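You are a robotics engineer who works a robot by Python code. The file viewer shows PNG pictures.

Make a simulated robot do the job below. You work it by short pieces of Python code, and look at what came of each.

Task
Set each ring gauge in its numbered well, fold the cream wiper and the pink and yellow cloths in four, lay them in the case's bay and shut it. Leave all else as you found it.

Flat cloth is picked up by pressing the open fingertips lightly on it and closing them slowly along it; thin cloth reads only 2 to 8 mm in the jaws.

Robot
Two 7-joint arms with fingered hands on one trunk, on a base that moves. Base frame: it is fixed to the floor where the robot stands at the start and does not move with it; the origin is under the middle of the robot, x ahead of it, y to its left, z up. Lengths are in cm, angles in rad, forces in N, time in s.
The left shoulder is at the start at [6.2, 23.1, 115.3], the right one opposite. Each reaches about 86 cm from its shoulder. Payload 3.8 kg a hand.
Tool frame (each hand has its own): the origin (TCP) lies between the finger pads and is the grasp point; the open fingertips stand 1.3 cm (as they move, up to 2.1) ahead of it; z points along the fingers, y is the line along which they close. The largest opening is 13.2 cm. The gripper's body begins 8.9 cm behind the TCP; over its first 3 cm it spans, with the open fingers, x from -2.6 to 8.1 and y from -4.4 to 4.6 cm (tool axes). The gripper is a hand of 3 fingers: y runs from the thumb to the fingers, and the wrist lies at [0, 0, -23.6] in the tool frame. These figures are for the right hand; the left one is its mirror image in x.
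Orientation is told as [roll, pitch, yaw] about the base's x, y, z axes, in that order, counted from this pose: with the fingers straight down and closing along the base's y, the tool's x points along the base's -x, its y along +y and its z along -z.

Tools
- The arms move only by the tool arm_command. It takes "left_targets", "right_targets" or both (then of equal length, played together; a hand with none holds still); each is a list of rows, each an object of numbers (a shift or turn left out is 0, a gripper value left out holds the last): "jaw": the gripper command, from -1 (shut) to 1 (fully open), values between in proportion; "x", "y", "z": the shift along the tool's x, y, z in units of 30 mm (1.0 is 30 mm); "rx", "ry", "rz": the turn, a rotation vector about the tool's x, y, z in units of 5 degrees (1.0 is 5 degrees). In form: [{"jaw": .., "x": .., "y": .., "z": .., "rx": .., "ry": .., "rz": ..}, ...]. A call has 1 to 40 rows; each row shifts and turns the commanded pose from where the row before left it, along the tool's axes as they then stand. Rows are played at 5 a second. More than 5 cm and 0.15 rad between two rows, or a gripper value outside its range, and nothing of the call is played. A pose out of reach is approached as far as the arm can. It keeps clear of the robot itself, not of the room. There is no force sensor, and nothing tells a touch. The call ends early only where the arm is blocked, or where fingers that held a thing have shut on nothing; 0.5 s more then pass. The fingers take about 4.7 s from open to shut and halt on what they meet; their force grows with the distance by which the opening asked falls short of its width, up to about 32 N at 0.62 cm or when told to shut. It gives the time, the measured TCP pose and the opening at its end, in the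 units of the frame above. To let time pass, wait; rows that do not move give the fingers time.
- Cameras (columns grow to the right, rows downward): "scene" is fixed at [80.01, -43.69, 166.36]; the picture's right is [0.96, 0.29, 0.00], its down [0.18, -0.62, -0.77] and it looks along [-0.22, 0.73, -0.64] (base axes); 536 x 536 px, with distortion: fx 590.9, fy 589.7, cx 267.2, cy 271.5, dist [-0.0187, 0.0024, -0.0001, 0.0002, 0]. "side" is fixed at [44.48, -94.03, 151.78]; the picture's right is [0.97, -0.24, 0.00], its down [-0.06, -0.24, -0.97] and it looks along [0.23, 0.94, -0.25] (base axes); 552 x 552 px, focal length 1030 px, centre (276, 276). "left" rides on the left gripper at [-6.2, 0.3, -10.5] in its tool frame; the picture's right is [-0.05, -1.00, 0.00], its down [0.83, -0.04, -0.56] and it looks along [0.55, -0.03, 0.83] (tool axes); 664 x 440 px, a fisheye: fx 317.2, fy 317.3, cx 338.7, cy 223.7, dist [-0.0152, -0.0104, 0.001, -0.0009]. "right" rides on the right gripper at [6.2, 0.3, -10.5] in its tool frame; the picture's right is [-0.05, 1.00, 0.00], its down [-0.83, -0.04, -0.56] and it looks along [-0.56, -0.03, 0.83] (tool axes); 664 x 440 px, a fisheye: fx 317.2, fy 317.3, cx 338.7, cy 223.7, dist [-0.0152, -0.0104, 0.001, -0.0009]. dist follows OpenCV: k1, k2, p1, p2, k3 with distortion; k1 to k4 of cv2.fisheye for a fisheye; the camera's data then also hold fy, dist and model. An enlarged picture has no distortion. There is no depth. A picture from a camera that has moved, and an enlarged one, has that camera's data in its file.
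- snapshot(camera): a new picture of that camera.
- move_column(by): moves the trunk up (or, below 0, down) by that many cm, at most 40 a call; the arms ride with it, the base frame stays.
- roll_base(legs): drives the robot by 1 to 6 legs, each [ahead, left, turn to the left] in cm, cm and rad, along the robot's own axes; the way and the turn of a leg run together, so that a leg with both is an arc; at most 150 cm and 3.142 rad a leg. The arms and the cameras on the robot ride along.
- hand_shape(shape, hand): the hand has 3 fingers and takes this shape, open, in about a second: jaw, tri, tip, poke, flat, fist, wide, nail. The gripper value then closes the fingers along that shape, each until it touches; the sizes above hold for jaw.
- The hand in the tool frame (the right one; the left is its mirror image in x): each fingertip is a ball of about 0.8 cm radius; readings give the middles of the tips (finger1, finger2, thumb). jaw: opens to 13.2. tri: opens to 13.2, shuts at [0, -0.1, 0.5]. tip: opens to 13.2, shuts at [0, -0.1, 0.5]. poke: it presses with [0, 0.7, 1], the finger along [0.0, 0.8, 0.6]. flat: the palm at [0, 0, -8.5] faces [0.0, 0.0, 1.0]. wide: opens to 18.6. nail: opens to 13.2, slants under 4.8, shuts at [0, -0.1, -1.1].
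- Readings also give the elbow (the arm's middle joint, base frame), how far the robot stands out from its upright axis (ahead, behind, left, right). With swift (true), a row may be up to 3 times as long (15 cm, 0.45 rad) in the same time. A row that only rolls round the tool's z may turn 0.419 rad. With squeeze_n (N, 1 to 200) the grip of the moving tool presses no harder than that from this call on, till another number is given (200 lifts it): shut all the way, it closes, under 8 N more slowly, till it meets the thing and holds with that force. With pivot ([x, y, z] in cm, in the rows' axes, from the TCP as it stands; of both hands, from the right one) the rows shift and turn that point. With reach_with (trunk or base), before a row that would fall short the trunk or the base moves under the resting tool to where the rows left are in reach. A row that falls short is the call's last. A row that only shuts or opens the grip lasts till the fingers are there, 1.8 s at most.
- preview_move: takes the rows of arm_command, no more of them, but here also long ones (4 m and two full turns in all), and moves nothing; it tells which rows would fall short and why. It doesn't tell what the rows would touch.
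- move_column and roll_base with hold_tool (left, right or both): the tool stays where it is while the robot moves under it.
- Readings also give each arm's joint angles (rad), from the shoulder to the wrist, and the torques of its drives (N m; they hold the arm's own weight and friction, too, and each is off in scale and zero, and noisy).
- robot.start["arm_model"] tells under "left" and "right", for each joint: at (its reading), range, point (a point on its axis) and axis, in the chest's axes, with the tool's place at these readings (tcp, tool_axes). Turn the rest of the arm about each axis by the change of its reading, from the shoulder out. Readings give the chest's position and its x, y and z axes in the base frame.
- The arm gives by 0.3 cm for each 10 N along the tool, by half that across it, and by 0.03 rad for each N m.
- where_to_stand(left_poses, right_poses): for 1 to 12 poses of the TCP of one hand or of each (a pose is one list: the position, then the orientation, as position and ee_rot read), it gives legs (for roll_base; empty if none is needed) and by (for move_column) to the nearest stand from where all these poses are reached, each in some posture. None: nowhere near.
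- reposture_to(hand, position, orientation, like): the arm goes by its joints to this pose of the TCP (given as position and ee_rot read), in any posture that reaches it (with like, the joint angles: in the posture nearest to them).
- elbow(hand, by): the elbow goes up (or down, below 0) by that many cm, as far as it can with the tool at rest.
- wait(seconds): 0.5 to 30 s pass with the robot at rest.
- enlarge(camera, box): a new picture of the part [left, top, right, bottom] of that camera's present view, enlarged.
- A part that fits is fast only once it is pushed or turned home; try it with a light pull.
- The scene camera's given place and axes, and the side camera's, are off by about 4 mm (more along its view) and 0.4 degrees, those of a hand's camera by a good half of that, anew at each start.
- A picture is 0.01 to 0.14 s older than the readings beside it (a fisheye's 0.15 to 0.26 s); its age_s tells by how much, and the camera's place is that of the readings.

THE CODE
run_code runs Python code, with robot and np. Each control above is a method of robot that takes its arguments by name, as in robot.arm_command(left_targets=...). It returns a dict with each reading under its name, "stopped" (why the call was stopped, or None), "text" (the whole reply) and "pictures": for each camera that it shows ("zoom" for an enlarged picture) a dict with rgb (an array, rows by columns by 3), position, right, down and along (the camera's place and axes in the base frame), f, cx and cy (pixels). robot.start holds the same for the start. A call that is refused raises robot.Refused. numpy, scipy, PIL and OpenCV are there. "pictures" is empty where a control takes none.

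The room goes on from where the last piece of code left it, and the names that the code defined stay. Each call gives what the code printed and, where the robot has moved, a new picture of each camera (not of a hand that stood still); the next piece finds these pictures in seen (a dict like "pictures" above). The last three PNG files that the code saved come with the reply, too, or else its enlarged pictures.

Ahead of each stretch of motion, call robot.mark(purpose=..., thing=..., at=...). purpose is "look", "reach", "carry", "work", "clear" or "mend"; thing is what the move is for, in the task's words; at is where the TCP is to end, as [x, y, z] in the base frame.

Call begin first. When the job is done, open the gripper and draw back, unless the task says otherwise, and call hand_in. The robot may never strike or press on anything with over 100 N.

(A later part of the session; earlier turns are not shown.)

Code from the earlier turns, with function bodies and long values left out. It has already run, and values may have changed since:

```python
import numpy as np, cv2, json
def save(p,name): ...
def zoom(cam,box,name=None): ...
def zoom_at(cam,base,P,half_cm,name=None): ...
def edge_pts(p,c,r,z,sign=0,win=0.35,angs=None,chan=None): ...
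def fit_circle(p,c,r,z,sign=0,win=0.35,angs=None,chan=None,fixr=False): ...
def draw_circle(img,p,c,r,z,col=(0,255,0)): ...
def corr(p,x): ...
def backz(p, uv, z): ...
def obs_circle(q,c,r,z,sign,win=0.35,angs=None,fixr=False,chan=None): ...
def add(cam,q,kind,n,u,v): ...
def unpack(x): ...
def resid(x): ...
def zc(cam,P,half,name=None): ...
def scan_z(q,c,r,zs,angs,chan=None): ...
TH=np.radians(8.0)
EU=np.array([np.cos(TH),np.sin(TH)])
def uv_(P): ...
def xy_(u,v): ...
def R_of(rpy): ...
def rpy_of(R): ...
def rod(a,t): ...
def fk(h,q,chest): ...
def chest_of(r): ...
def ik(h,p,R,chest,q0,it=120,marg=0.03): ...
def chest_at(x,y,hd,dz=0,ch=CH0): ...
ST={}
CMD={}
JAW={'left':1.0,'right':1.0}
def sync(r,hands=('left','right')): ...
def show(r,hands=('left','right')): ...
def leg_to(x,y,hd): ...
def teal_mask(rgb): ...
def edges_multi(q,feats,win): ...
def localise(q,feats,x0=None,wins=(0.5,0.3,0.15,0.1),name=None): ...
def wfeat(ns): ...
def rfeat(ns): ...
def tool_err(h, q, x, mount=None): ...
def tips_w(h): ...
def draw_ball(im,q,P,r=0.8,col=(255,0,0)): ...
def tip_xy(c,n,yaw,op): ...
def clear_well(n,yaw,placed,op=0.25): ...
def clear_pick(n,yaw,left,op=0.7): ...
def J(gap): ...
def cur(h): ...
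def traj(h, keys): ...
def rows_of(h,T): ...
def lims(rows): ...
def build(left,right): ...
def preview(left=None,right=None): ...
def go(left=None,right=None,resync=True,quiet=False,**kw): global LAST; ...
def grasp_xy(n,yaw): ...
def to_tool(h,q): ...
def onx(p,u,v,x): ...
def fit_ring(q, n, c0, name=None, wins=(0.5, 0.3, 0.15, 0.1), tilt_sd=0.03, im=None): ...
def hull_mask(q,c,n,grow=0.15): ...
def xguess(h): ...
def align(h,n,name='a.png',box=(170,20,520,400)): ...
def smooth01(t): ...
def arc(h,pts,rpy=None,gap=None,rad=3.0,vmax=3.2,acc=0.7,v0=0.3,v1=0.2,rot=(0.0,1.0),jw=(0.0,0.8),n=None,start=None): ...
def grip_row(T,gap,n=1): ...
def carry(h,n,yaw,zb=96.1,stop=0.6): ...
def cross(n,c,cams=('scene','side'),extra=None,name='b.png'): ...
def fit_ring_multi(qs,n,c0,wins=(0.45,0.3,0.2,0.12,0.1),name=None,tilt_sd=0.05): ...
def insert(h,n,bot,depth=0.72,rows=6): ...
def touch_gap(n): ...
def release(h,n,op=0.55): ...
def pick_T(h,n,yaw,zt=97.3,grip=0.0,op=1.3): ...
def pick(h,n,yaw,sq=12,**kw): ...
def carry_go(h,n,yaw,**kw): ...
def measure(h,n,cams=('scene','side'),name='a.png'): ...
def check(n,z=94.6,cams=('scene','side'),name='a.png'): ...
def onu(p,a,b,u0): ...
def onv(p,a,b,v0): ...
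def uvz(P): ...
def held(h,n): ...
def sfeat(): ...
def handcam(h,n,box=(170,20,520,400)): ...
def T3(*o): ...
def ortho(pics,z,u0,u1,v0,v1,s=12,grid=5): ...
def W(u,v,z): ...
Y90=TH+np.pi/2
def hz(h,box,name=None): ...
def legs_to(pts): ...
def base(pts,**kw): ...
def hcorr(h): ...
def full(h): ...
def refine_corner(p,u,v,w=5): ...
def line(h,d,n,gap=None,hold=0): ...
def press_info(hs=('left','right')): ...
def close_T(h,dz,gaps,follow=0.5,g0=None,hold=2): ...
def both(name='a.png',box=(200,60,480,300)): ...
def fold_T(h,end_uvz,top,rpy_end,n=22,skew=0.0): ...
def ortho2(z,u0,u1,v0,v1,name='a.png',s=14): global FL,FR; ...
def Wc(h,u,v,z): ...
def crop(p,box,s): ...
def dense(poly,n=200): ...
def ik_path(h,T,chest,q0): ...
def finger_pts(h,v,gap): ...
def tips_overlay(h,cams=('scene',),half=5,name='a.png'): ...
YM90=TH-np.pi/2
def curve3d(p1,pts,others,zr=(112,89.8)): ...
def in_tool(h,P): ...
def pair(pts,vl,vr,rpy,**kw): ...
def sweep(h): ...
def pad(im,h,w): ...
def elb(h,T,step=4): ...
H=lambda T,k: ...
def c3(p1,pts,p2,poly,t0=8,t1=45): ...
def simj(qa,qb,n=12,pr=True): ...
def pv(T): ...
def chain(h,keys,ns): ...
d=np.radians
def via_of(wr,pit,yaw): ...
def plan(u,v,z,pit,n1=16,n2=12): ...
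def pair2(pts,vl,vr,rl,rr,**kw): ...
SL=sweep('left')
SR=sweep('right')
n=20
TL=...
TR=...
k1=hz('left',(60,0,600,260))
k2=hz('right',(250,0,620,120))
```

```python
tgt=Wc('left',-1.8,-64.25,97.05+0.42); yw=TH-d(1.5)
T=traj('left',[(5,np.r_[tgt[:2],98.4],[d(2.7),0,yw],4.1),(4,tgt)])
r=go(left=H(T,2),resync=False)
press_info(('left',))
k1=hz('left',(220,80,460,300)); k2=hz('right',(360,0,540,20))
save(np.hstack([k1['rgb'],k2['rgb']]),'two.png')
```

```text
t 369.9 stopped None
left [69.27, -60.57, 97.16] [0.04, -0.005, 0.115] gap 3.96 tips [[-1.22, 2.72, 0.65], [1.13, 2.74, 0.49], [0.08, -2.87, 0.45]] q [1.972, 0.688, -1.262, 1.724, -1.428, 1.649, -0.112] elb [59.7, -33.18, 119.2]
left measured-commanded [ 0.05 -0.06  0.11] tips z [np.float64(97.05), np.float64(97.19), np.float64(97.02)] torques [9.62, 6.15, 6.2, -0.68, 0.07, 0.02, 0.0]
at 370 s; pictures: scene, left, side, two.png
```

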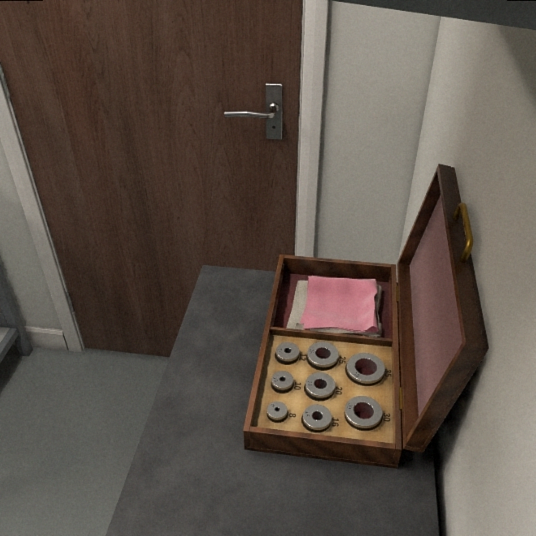

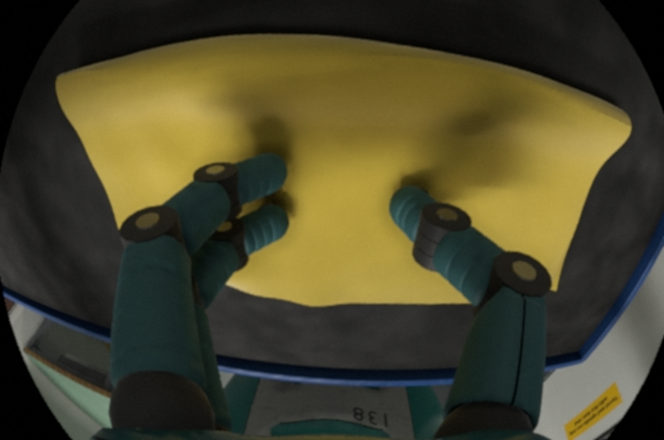

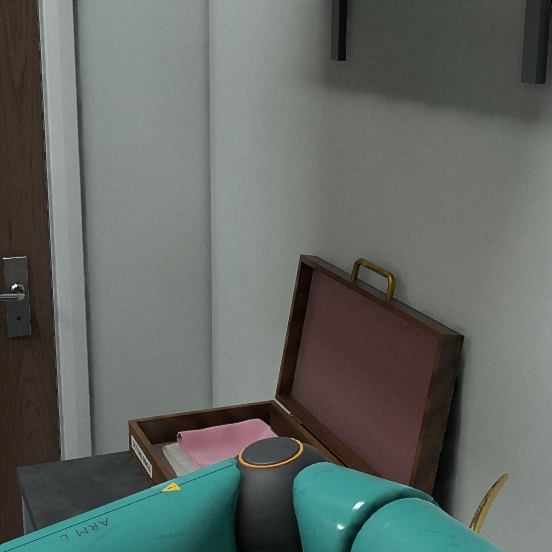

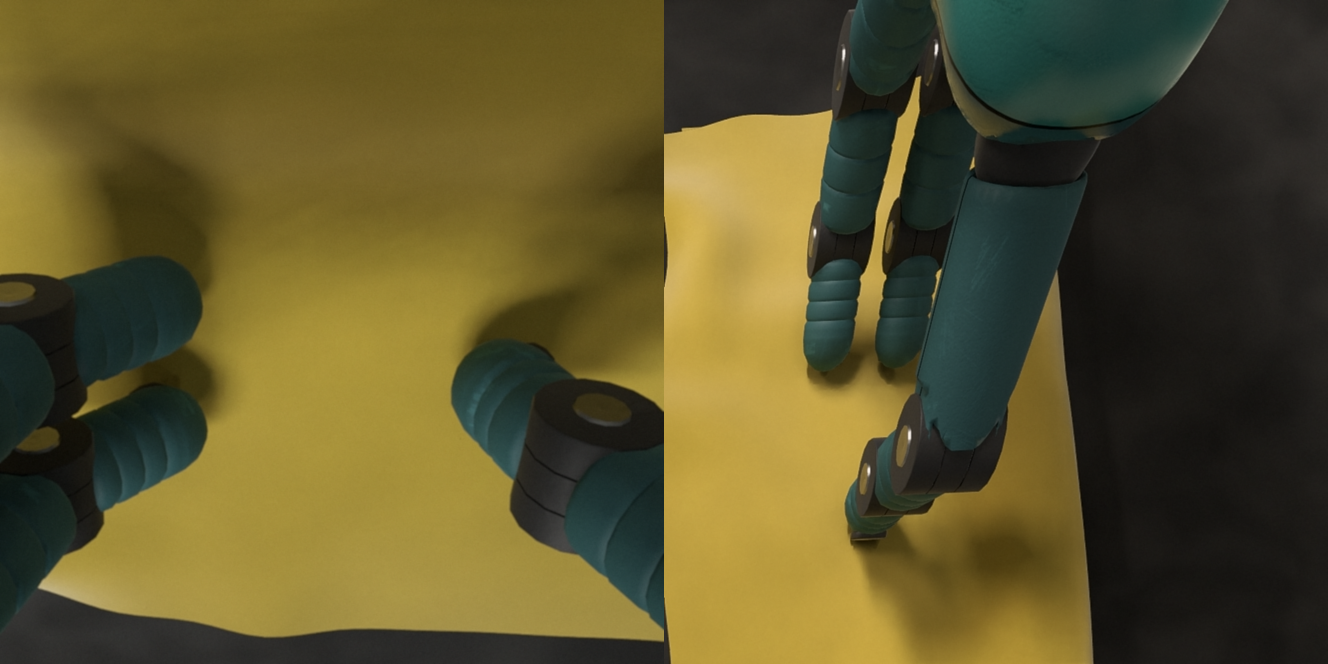

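```python
robot.mark(purpose='work',thing='yellow cloth',at=list(map(float,CMD['left'][0]+[0,0,-0.2])))
T=close_T('left',-0.1,[3.6,3.2,2.8,2.4,2.0,1.6,1.2,0.8,0.4,0.0],follow=0)
T[:,3]=d(2.4); T[7:,2]-=0.05; T[9:,2]-=0.05
r=go(left=T,resync=False,squeeze_n=25)
press_info(('left',))
a=hz('left',(220,80,460,300)); b=hz('right',(300,0,560,120))
save(np.hstack([a['rgb'],b['rgb']]),'two.png')
```

```text
t 371.1 stopped stopped in row 3 (left hand): the held thing left the tool; the commanded pose is now the measured one
left [69.24, -60.53, 97.08] [0.043, -0.005, 0.115] gap 3.22 tips [[-1.11, 2.31, 0.4], [1.22, 2.28, 0.52], [0.05, -2.3, 0.28]] q [1.97, 0.686, -1.264, 1.724, -1.429, 1.649, -0.11] elb [59.78, -33.29, 119.11]
  !! left off by [ 0.02 -0.02  0.23] stopped in row 3 (left hand): the held thing left the tool; the commanded pose is now the measured one
left measured-commanded [0. 0. 0.] tips z [np.float64(97.21), np.float64(97.07), np.float64(97.12)] torques [10.14, 5.83, 6.78, -1.25, 0.12, -0.12, -0.02]
at 371 s; pictures: scene, left, side, two.png
```

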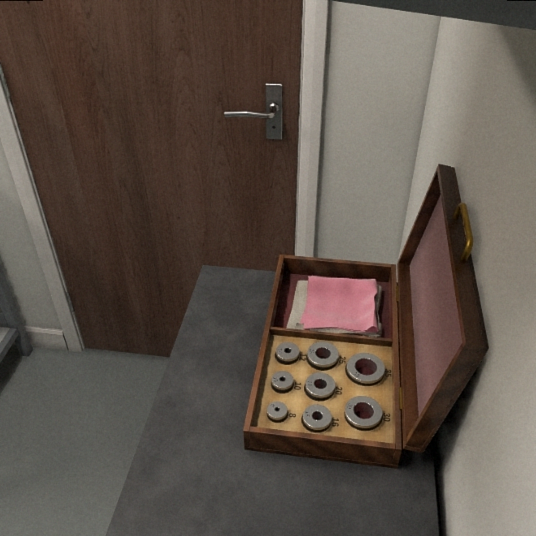

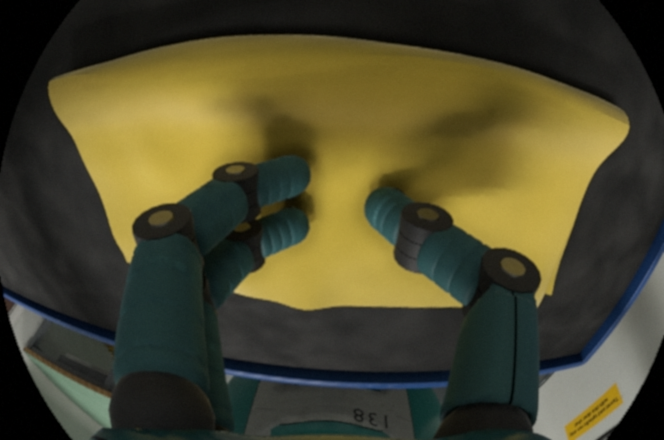

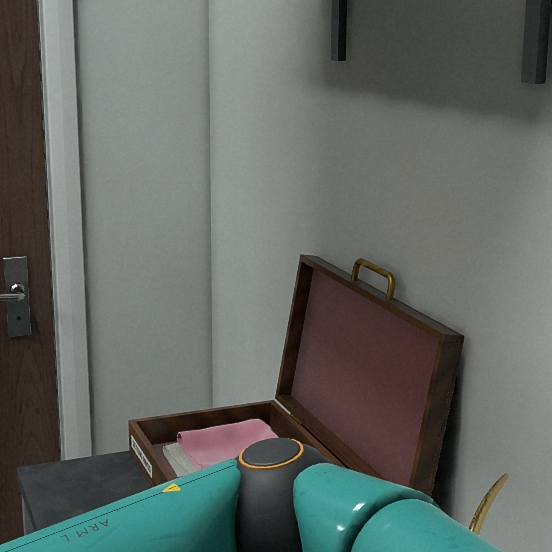

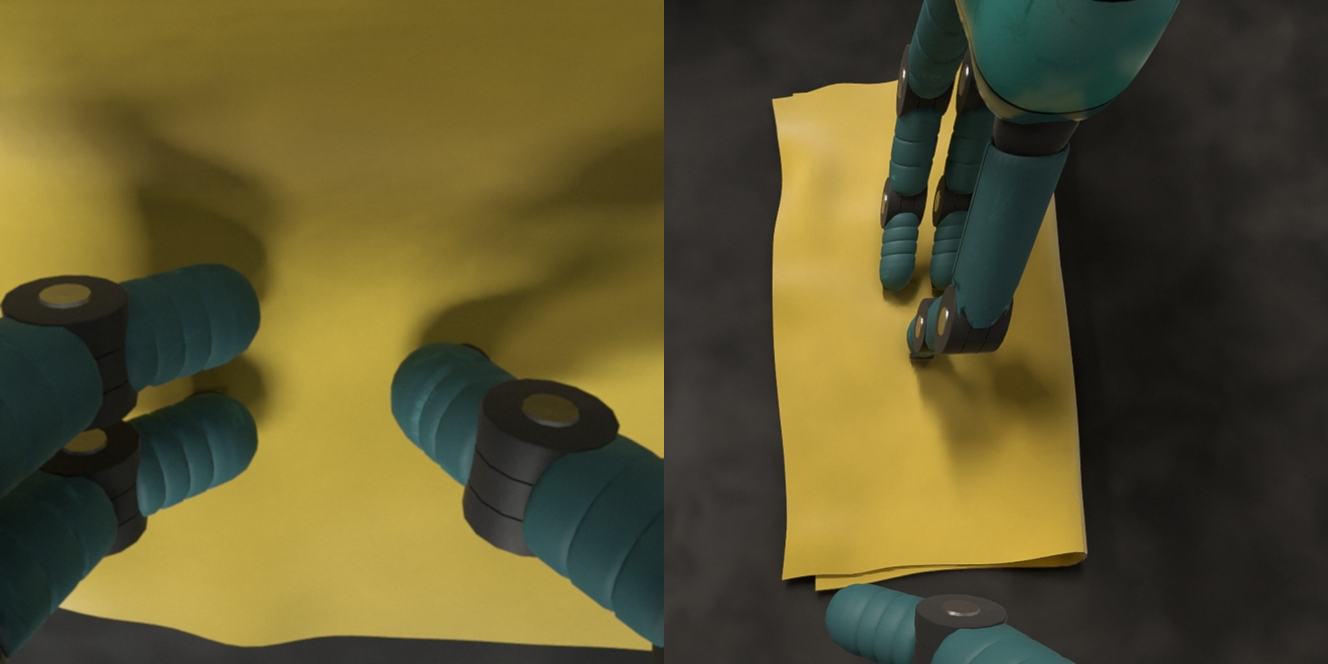

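```python
b=hz('right',(395,0,475,60)); a=hz('left',(250,130,420,260))
save(np.hstack([a['rgb'],b['rgb']]),'two.png')
print(ST['left_finger_gap'],JAW['left'],cur('left'))
```

```text
3.22 -1.0 [ 69.24 -60.53  97.08   0.04  -0.     0.12]
at 371 s; pictures: two.png
```

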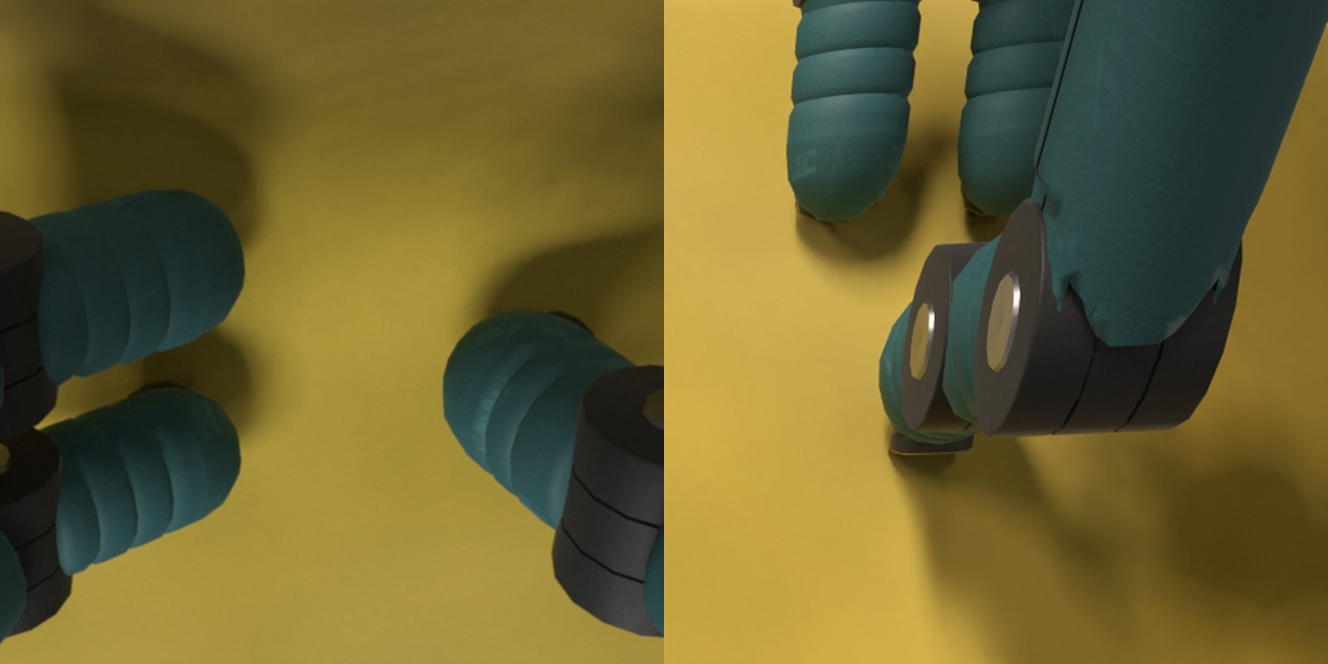

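```python
JAW['left']=J(3.2)
p0=Wc('left',-1.8,-63.9,96.88+0.42)
robot.mark(purpose='mend',thing='yellow cloth',at=list(map(float,p0)))
T1=traj('left',[(2,np.r_[CMD['left'][0][:2],97.5],None,3.6),(3,np.r_[p0[:2],97.5],[d(1.2),0,yw],5.2),(3,p0,None,5.2)])
s=T1[-1]; gaps=[5.2,4.8,4.4,4.0,3.6,3.2,2.8,2.4,2.0,1.6,1.2,0.8,0.4,0,0,0]
T2=np.tile(s,(len(gaps),1)); T2[:,6]=[J(g) for g in gaps]; T2[9:,2]-=0.05; T2[:,3]=np.linspace(d(1.2),d(2.0),len(gaps))
r=go(left=np.vstack([T1,T2]),resync=False,squeeze_n=25)
press_info(('left',))
a=hz('left',(220,80,460,300)); b=hz('right',(300,0,560,120))
save(np.hstack([a['rgb'],b['rgb']]),'two.png')
```

```text
t 378.0 stopped None
left [69.19, -60.16, 96.95] [0.035, 0.002, 0.115] gap 0.81 tips [[-1.2, 0.87, 0.46], [1.18, 0.91, 0.31], [0.02, -0.74, 0.11]] q [1.962, 0.7, -1.258, 1.733, -1.426, 1.646, -0.119] elb [59.61, -32.69, 118.9]
left measured-commanded [ 0.02 -0.    0.12] tips z [np.float64(96.94), np.float64(97.09), np.float64(97.23)] torques [9.4, 4.72, 5.75, -0.84, 0.07, -0.02, 0.01]
at 378 s; pictures: scene, left, side, two.png
```

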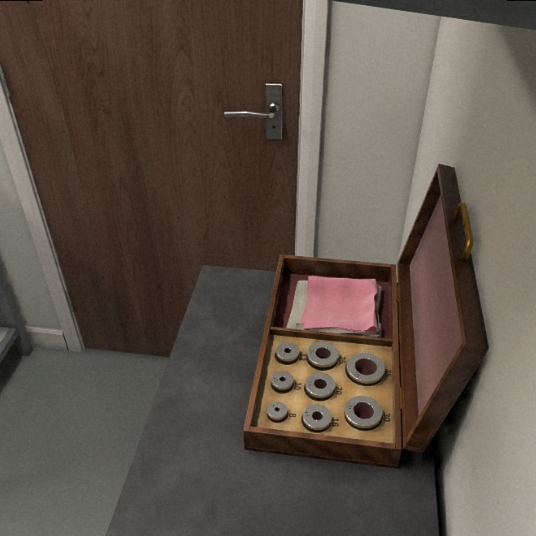

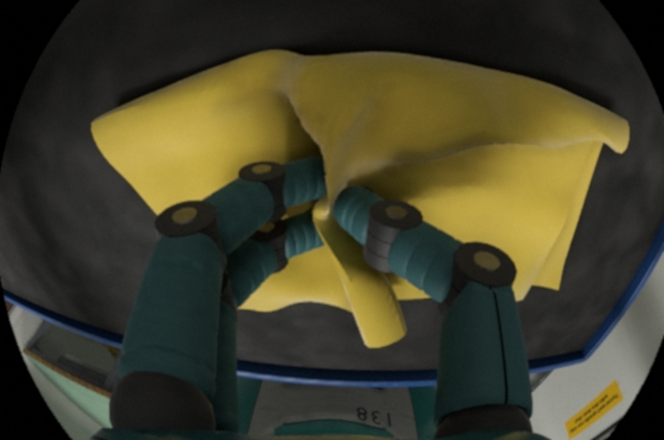

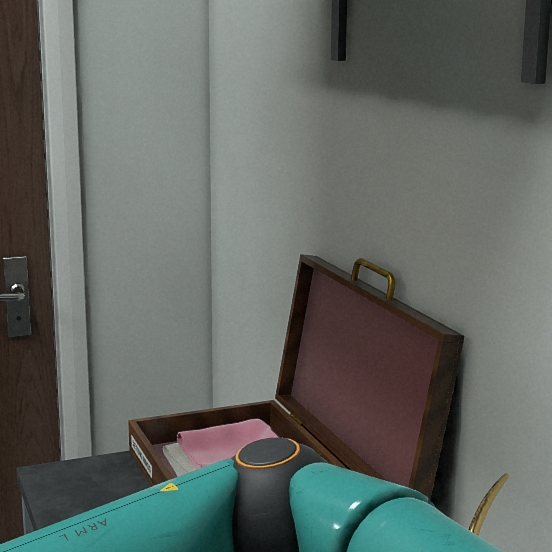

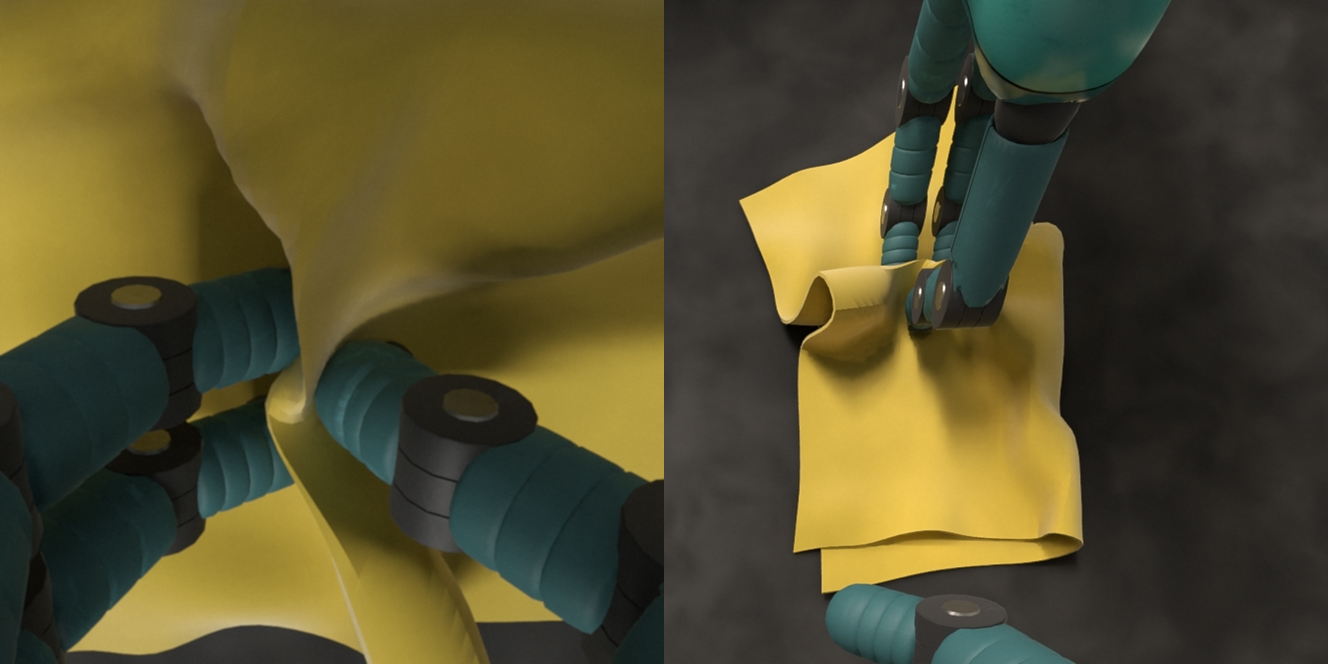

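```python
b=hz('right',(330,0,440,90)); a=hz('left',(250,230,450,380))
save(np.hstack([a['rgb'],b['rgb']]),'two.png')
kk=hz('left',(60,0,640,260)); k2=hz('right',(300,0,560,120))
save(np.hstack([ortho([kk],96.5,-13,10,-82,-47,19,grid=2),ortho([k2],96.5,-13,10,-82,-47,19,grid=2)]),'o.png')
```

```text
at 378 s; pictures: two.png, o.png
```

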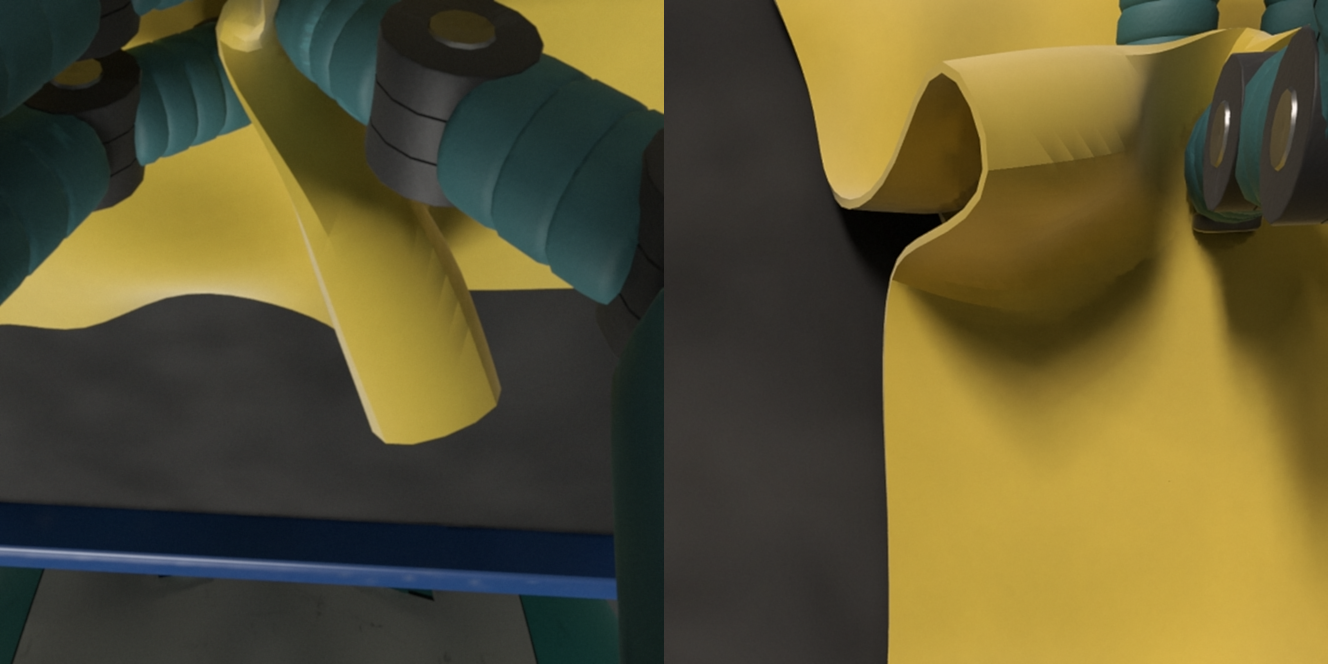

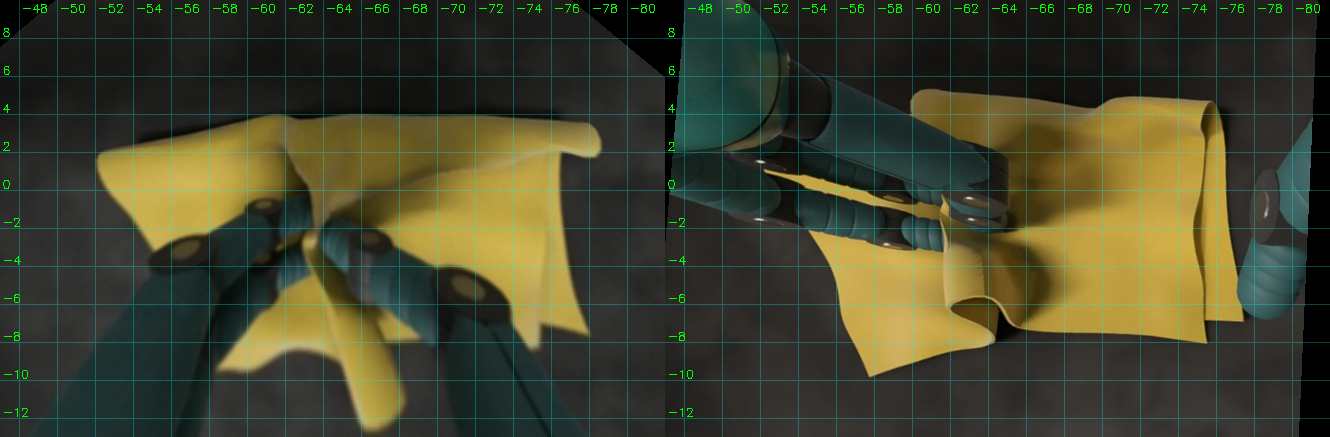

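```python
robot.mark(purpose='work',thing='yellow cloth',at=list(map(float,CMD['left'][0]+[0,0,17])))
T=line('left',[0,0,4.5],6,hold=2)
T[:,3]=np.linspace(cur('left')[3],0.0,len(T))
r=go(left=T)
b=hz('right',(300,0,560,100)); a=hz('right',(330,0,440,60))
save(np.hstack([a['rgb'],b['rgb']]),'two.png')
```

```text
t 379.7 stopped None
left [69.22, -60.2, 101.35] [0.003, -0.004, 0.115] gap 0.74 tips [[-1.17, 0.78, 0.37], [1.22, 0.72, 0.27], [-0.01, -0.5, 0.14]] q [2.014, 0.73, -1.199, 1.717, -1.363, 1.688, -0.131] elb [59.1, -32.4, 121.01]
at 380 s; pictures: scene, left, side, two.png
```

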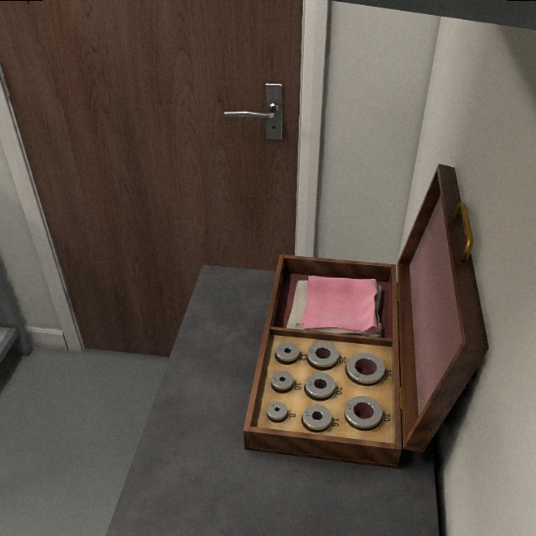

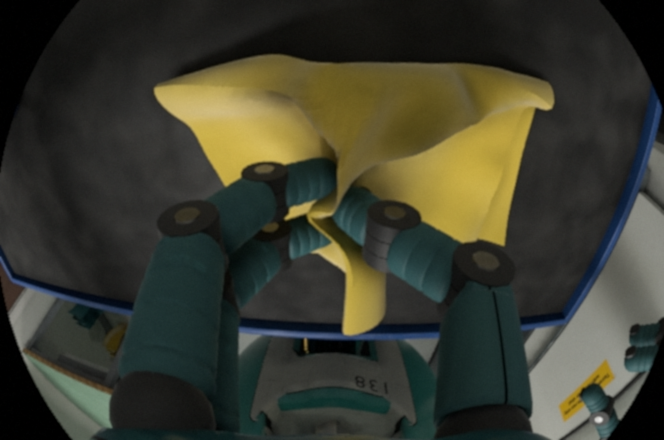

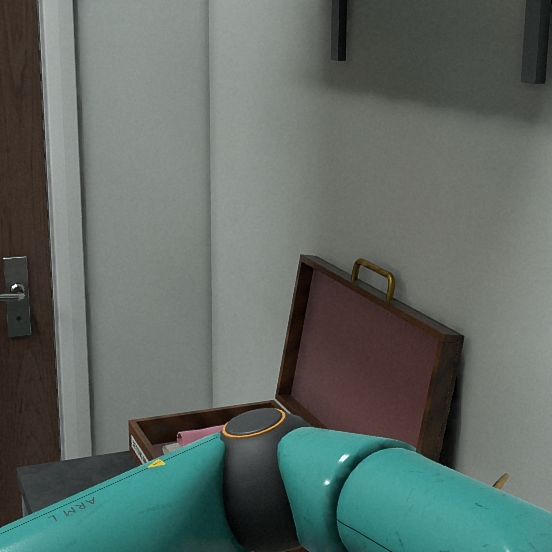

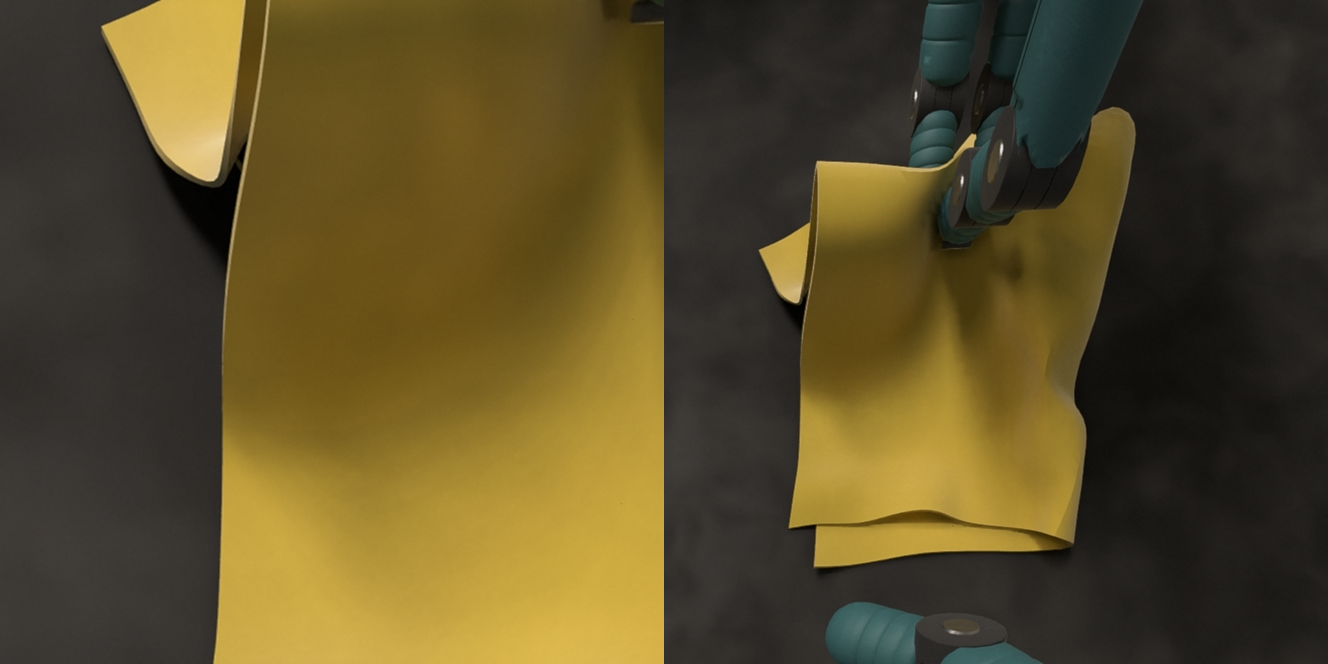

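```python
T=line('left',[0,0,6.0],7,hold=2)
r=go(left=T)
b=hz('right',(200,0,620,10)); a=hz('left',(160,20,520,360))
save(np.hstack([a['rgb'],b['rgb']]),'two.png')
```

```text
t 381.6 stopped None
left [69.18, -60.13, 107.3] [-0.002, 0.003, 0.118] gap 0.7 tips [[-1.17, 0.78, 0.37], [1.22, 0.72, 0.27], [-0.01, -0.5, 0.14]] q [2.129, 0.744, -1.182, 1.635, -1.251, 1.752, -0.168] elb [58.3, -33.0, 124.59]
at 382 s; pictures: scene, left, side, two.png
```

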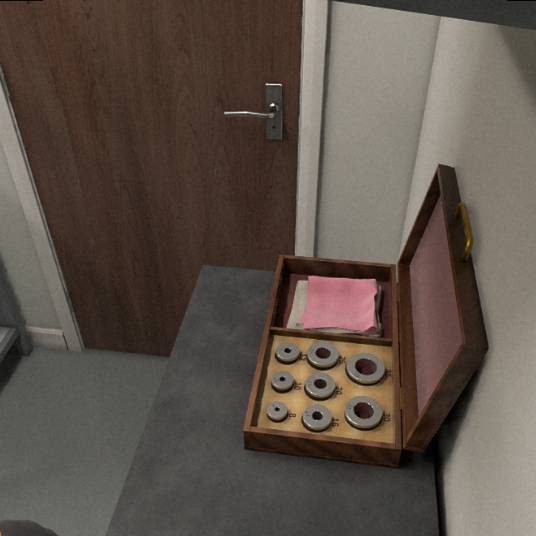

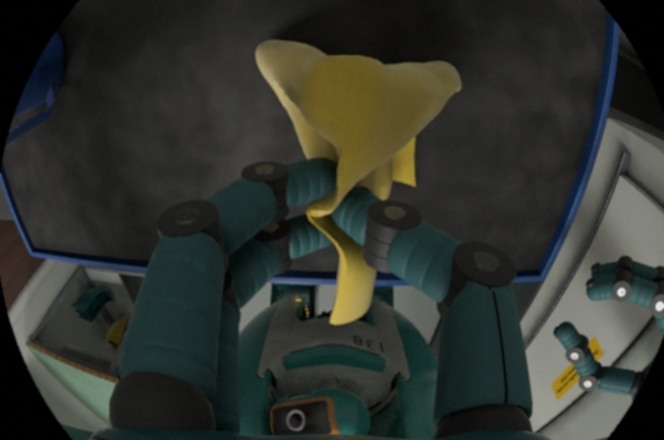

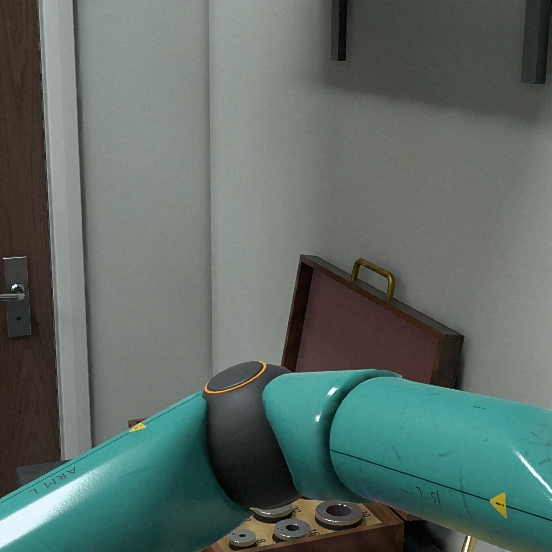

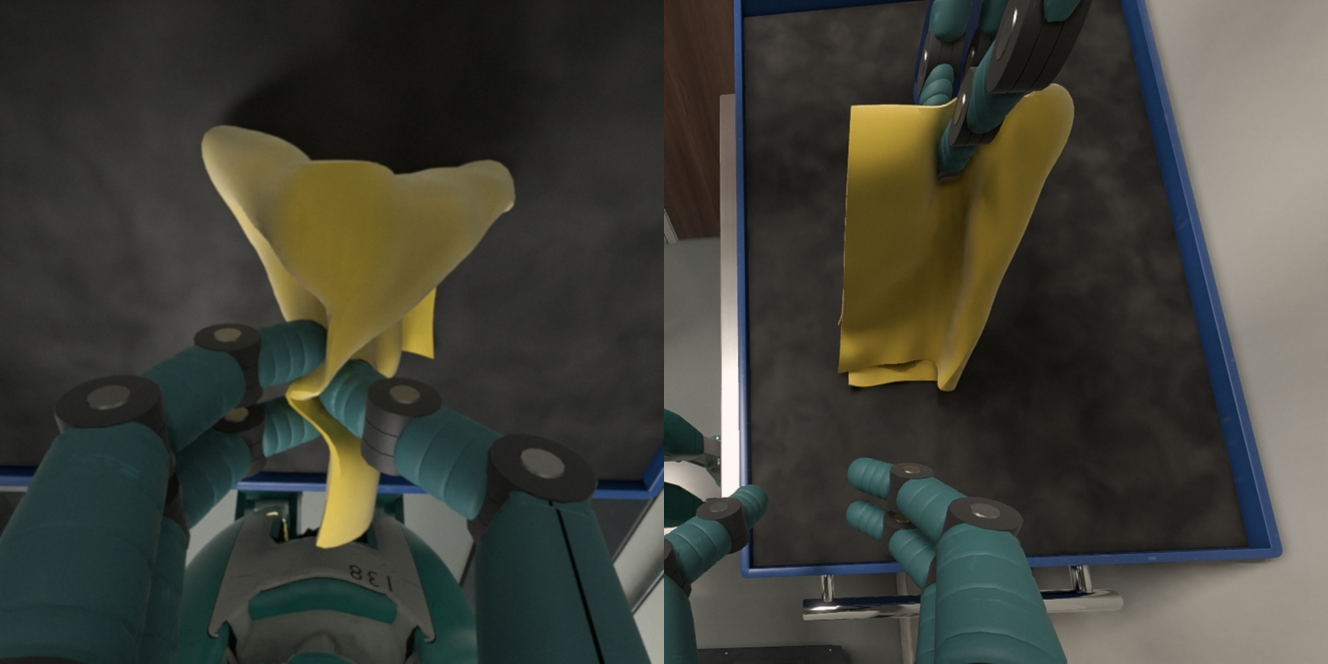

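```python
robot.mark(purpose='carry',thing='yellow cloth',at=list(map(float,W(-9.3,30,115.5))))
p=CMD['left'][0]
T=arc('left',[p+[0,0,6.5],W(-10,-52.5,115.5)],Y90,rad=[3.5],n=24,rot=(0.2,1.0),v0=0.5)
r=go(left=T)
r=base([(-45.6,-25),(-44.9,19)])
print(uvz(ST['left_position']),uvz(ST['right_position']))
P=np.array(ST['left_position'])+[0,0,-6]
hA=zc('scene',P,12); hB=hz('right',(200,0,560,10)); L=full('left')
save(np.hstack([pad(hA['rgb'],664,536),hB['rgb']]),'two.png')
```

```text
t 386.7 stopped None
left [59.63, -50.31, 115.52] [-0.002, -0.002, 1.705] gap 0.67 tips [[-1.21, 0.78, 0.21], [1.18, 0.64, 0.3], [-0.01, -0.5, 0.14]] q [2.505, 1.187, -1.44, 1.955, -0.881, 1.677, 1.34] elb [47.0, -23.71, 134.1]
t 394.5 stopped None
left [48.37, 33.0, 115.5] [-0.002, -0.002, 1.728] gap 0.67 tips [[-1.21, 0.78, 0.21], [1.18, 0.64, 0.3], [-0.01, -0.5, 0.14]] q [2.505, 1.189, -1.438, 1.955, -0.881, 1.679, 1.339] elb [35.0, 59.22, 134.09]
right [52.99, 2.67, 107.0] [0.01, 0.693, -1.402] gap 3.74 tips [[1.17, 2.78, 0.65], [-1.17, 2.79, 0.62], [0.01, -2.98, 0.47]] q [1.876, 1.843, -1.279, 2.22, 2.449, -1.094, 0.679] elb [36.2, -35.29, 123.89]
base uv [-45.65  18.89] heading 9.05 out [42.0, 28.0, 46.0, 61.0]
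[ -9.54  31.54 115.5 ] [ -9.19   0.86 107.  ]
at 395 s; pictures: scene, right, left, side, two.png
```

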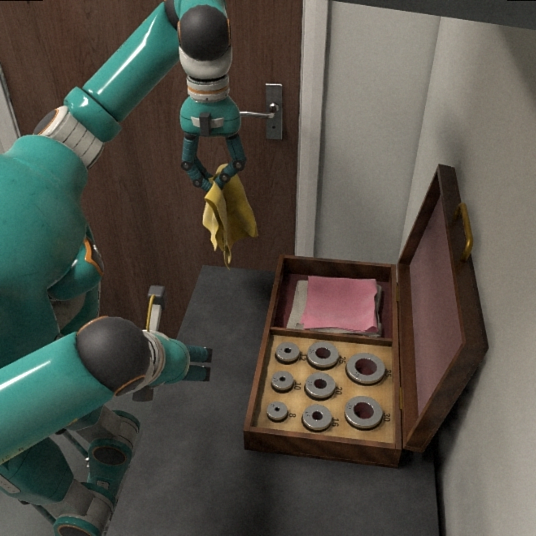

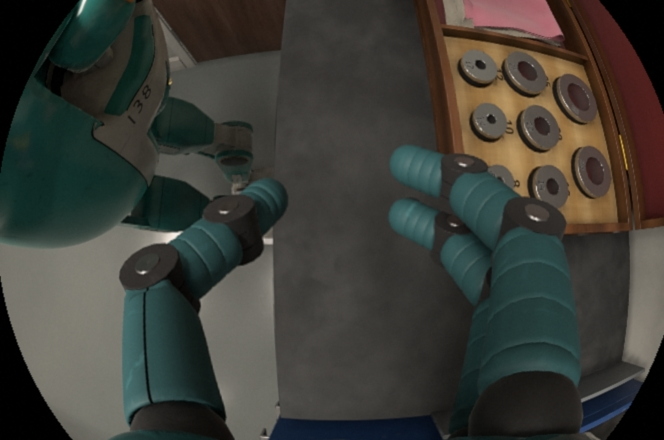

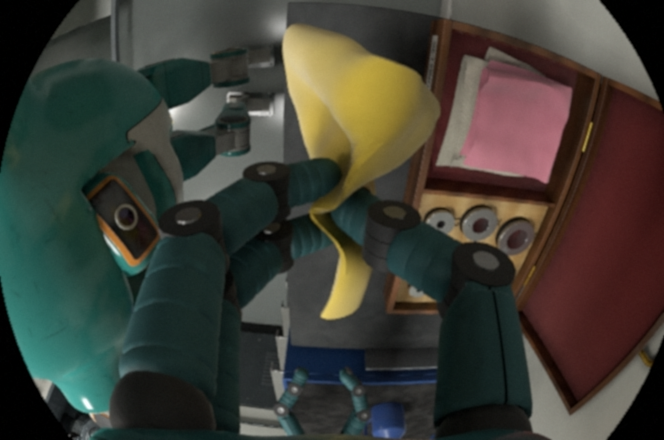

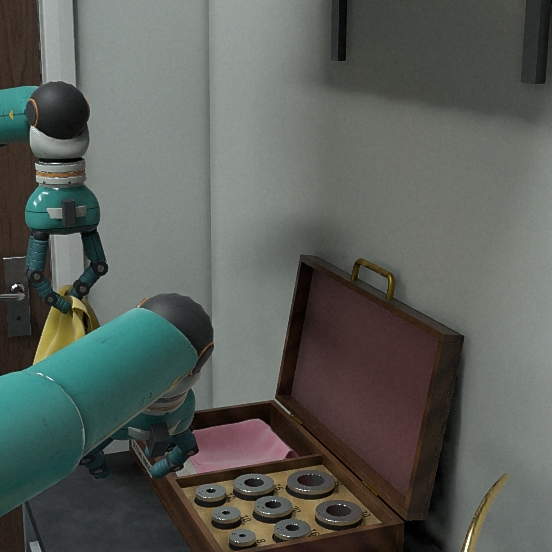

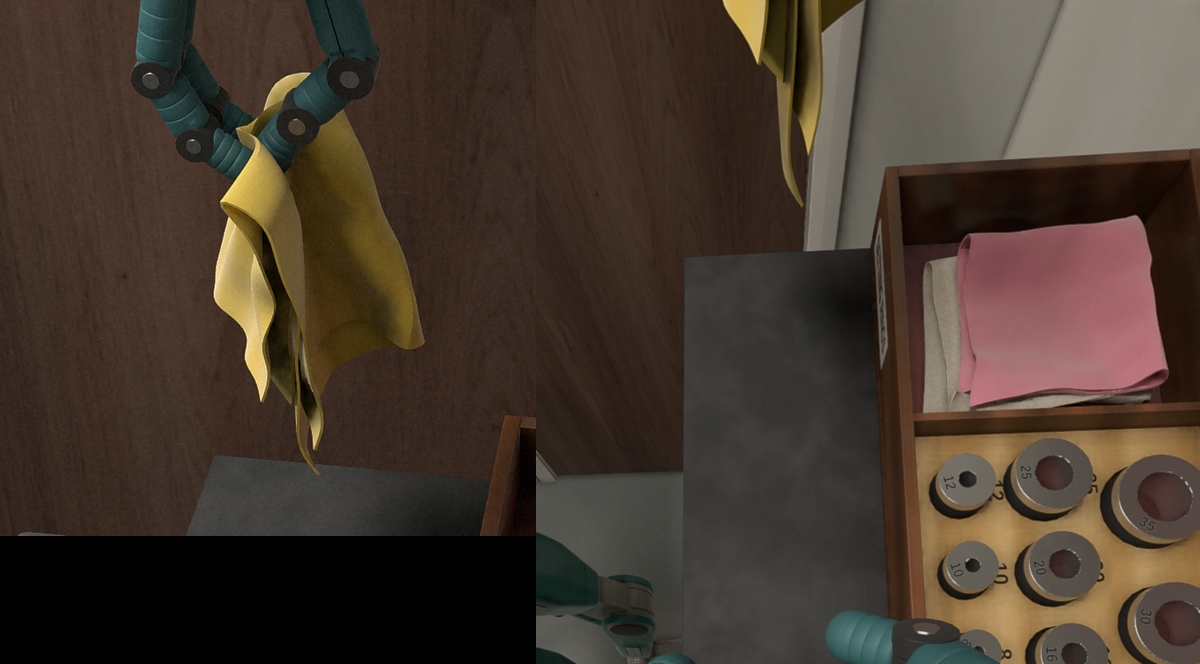

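```python
hC=hz('right',(90,0,640,4))
save(hC,'hC.png')
print('inner long',T3((hA,317,474),(hB,802-536,206)))
print('outer thumb',T3((hA,316,450),(hB,811-536,153)))
print('outer finger',T3((hA,262,402),(hB,761-536,66)))
print('inner finger',T3((hA,293,406),(hB,785-536,81)))
print('fold thumb',T3((hA,421,345),(L,438,112)))
print('fold finger',T3((hA,216,298),(L,289,27)))
print('ridge near',T3((hA,222,203),(L,326,319)))
zs=zc('side',P,10,'s.png')
```

```text
inner long (array([ -6.95,  27.31, 101.27]), [0.07, 0.07])
outer thumb (array([ -6.71,  26.32, 103.57]), [0.02, 0.02])
outer finger (array([ -9.  ,  26.45, 105.89]), [0.08, 0.08])
inner finger (array([ -7.94,  27.62, 104.91]), [0.03, 0.03])
fold thumb (array([ -2.78,  32.93, 105.04]), [0.25, 0.25])
fold finger (array([-13.72,  37.99, 102.91]), [0.31, 0.31])
ridge near (array([ -9.69,  25.46, 116.87]), [0.12, 0.12])
at 395 s; pictures: hC.png, s.png
```

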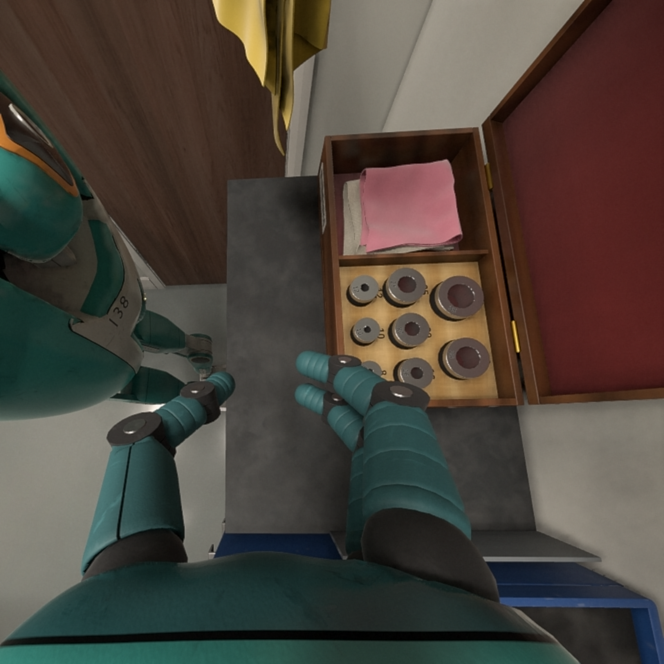

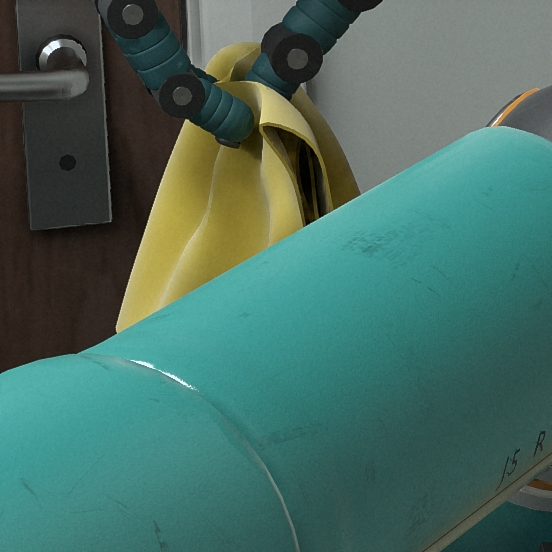

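```python
print('fold thumb',T3((hA,421,345),(hC,327,47)))
print('fold finger',T3((hA,216,298),(hC,215,15)),T3((hA,216,298),(hC,222,27)))
print('wave',T3((hA,331,373),(hC,296,68)))
print('top far',T3((hA,296,75),(L,375,55)))
z=hz('right',(130,0,600,2)); zz=zc('scene',P,8)
save(np.hstack([pad(zz['rgb'],664,536),hz('left',(260,0,460,200))['rgb']]),'two.png')
```

```text
fold thumb (array([ -3.06,  33.35, 104.55]), [0.05, 0.05])
fold finger (array([-13.03,  34.04, 105.88]), [0.15, 0.15]) (array([-12.9 ,  34.63, 105.29]), [0.18, 0.18])
wave (array([ -6.34,  29.12, 105.59]), [0.24, 0.24])
top far (array([ -8.9 ,  36.92, 116.36]), [0.21, 0.21])
at 395 s; pictures: two.png
```

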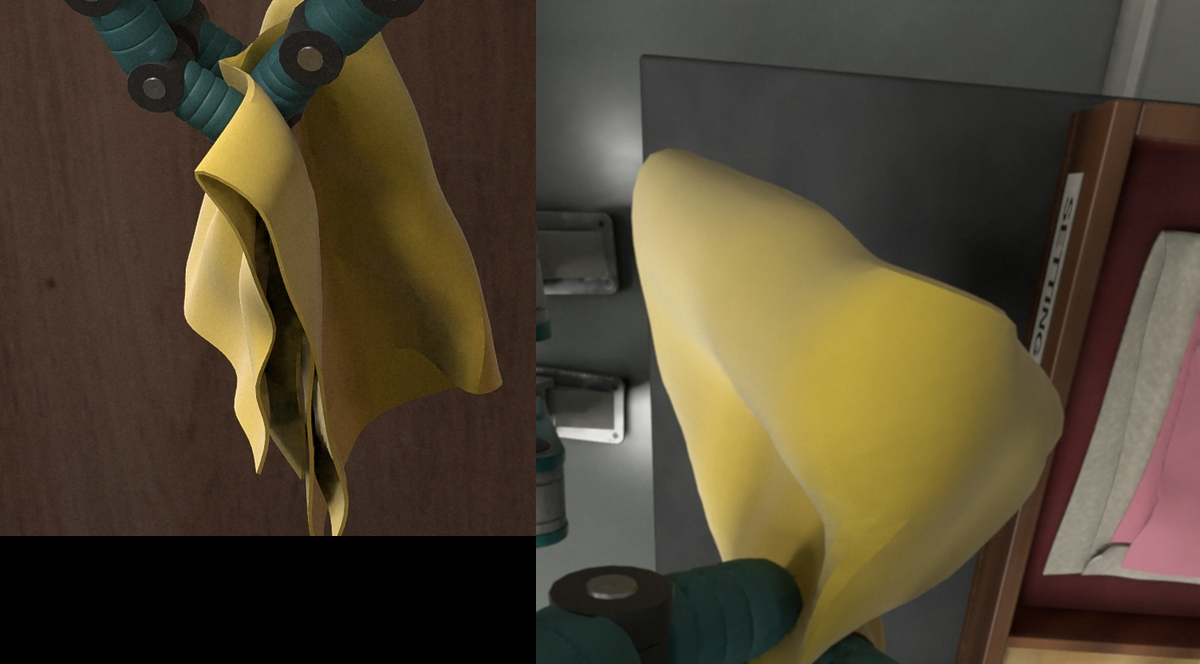

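```python
v=30.9
end=Wc('left',16.5,v,95.5)
robot.mark(purpose='carry',thing='yellow cloth',at=list(map(float,end)))
T=arc('left',[Wc('left',-8,v,104.2),Wc('left',5,v,102.6),Wc('left',11.2,v,99.8),Wc('left',15,v,96.7),end],Y90,rad=[4,5,4,2],vmax=1.6)
r=go(left=H(T,2))
a=zc('scene',W(11,30,94),14); b=hz('right',(380,0,640,10))
save(np.hstack([pad(a['rgb'],664,536),b['rgb']]),'two.png')
```

```text
t 400.6 stopped None
left [74.1, 36.21, 95.02] [-0.002, 0.004, 1.712] gap 0.67 tips [[-1.21, 0.78, 0.21], [1.18, 0.64, 0.3], [-0.01, -0.5, 0.14]] q [2.047, 0.712, -1.614, 1.042, -1.246, 1.463, 0.717] elb [47.7, 50.1, 120.9]
at 401 s; pictures: scene, left, side, two.png
```

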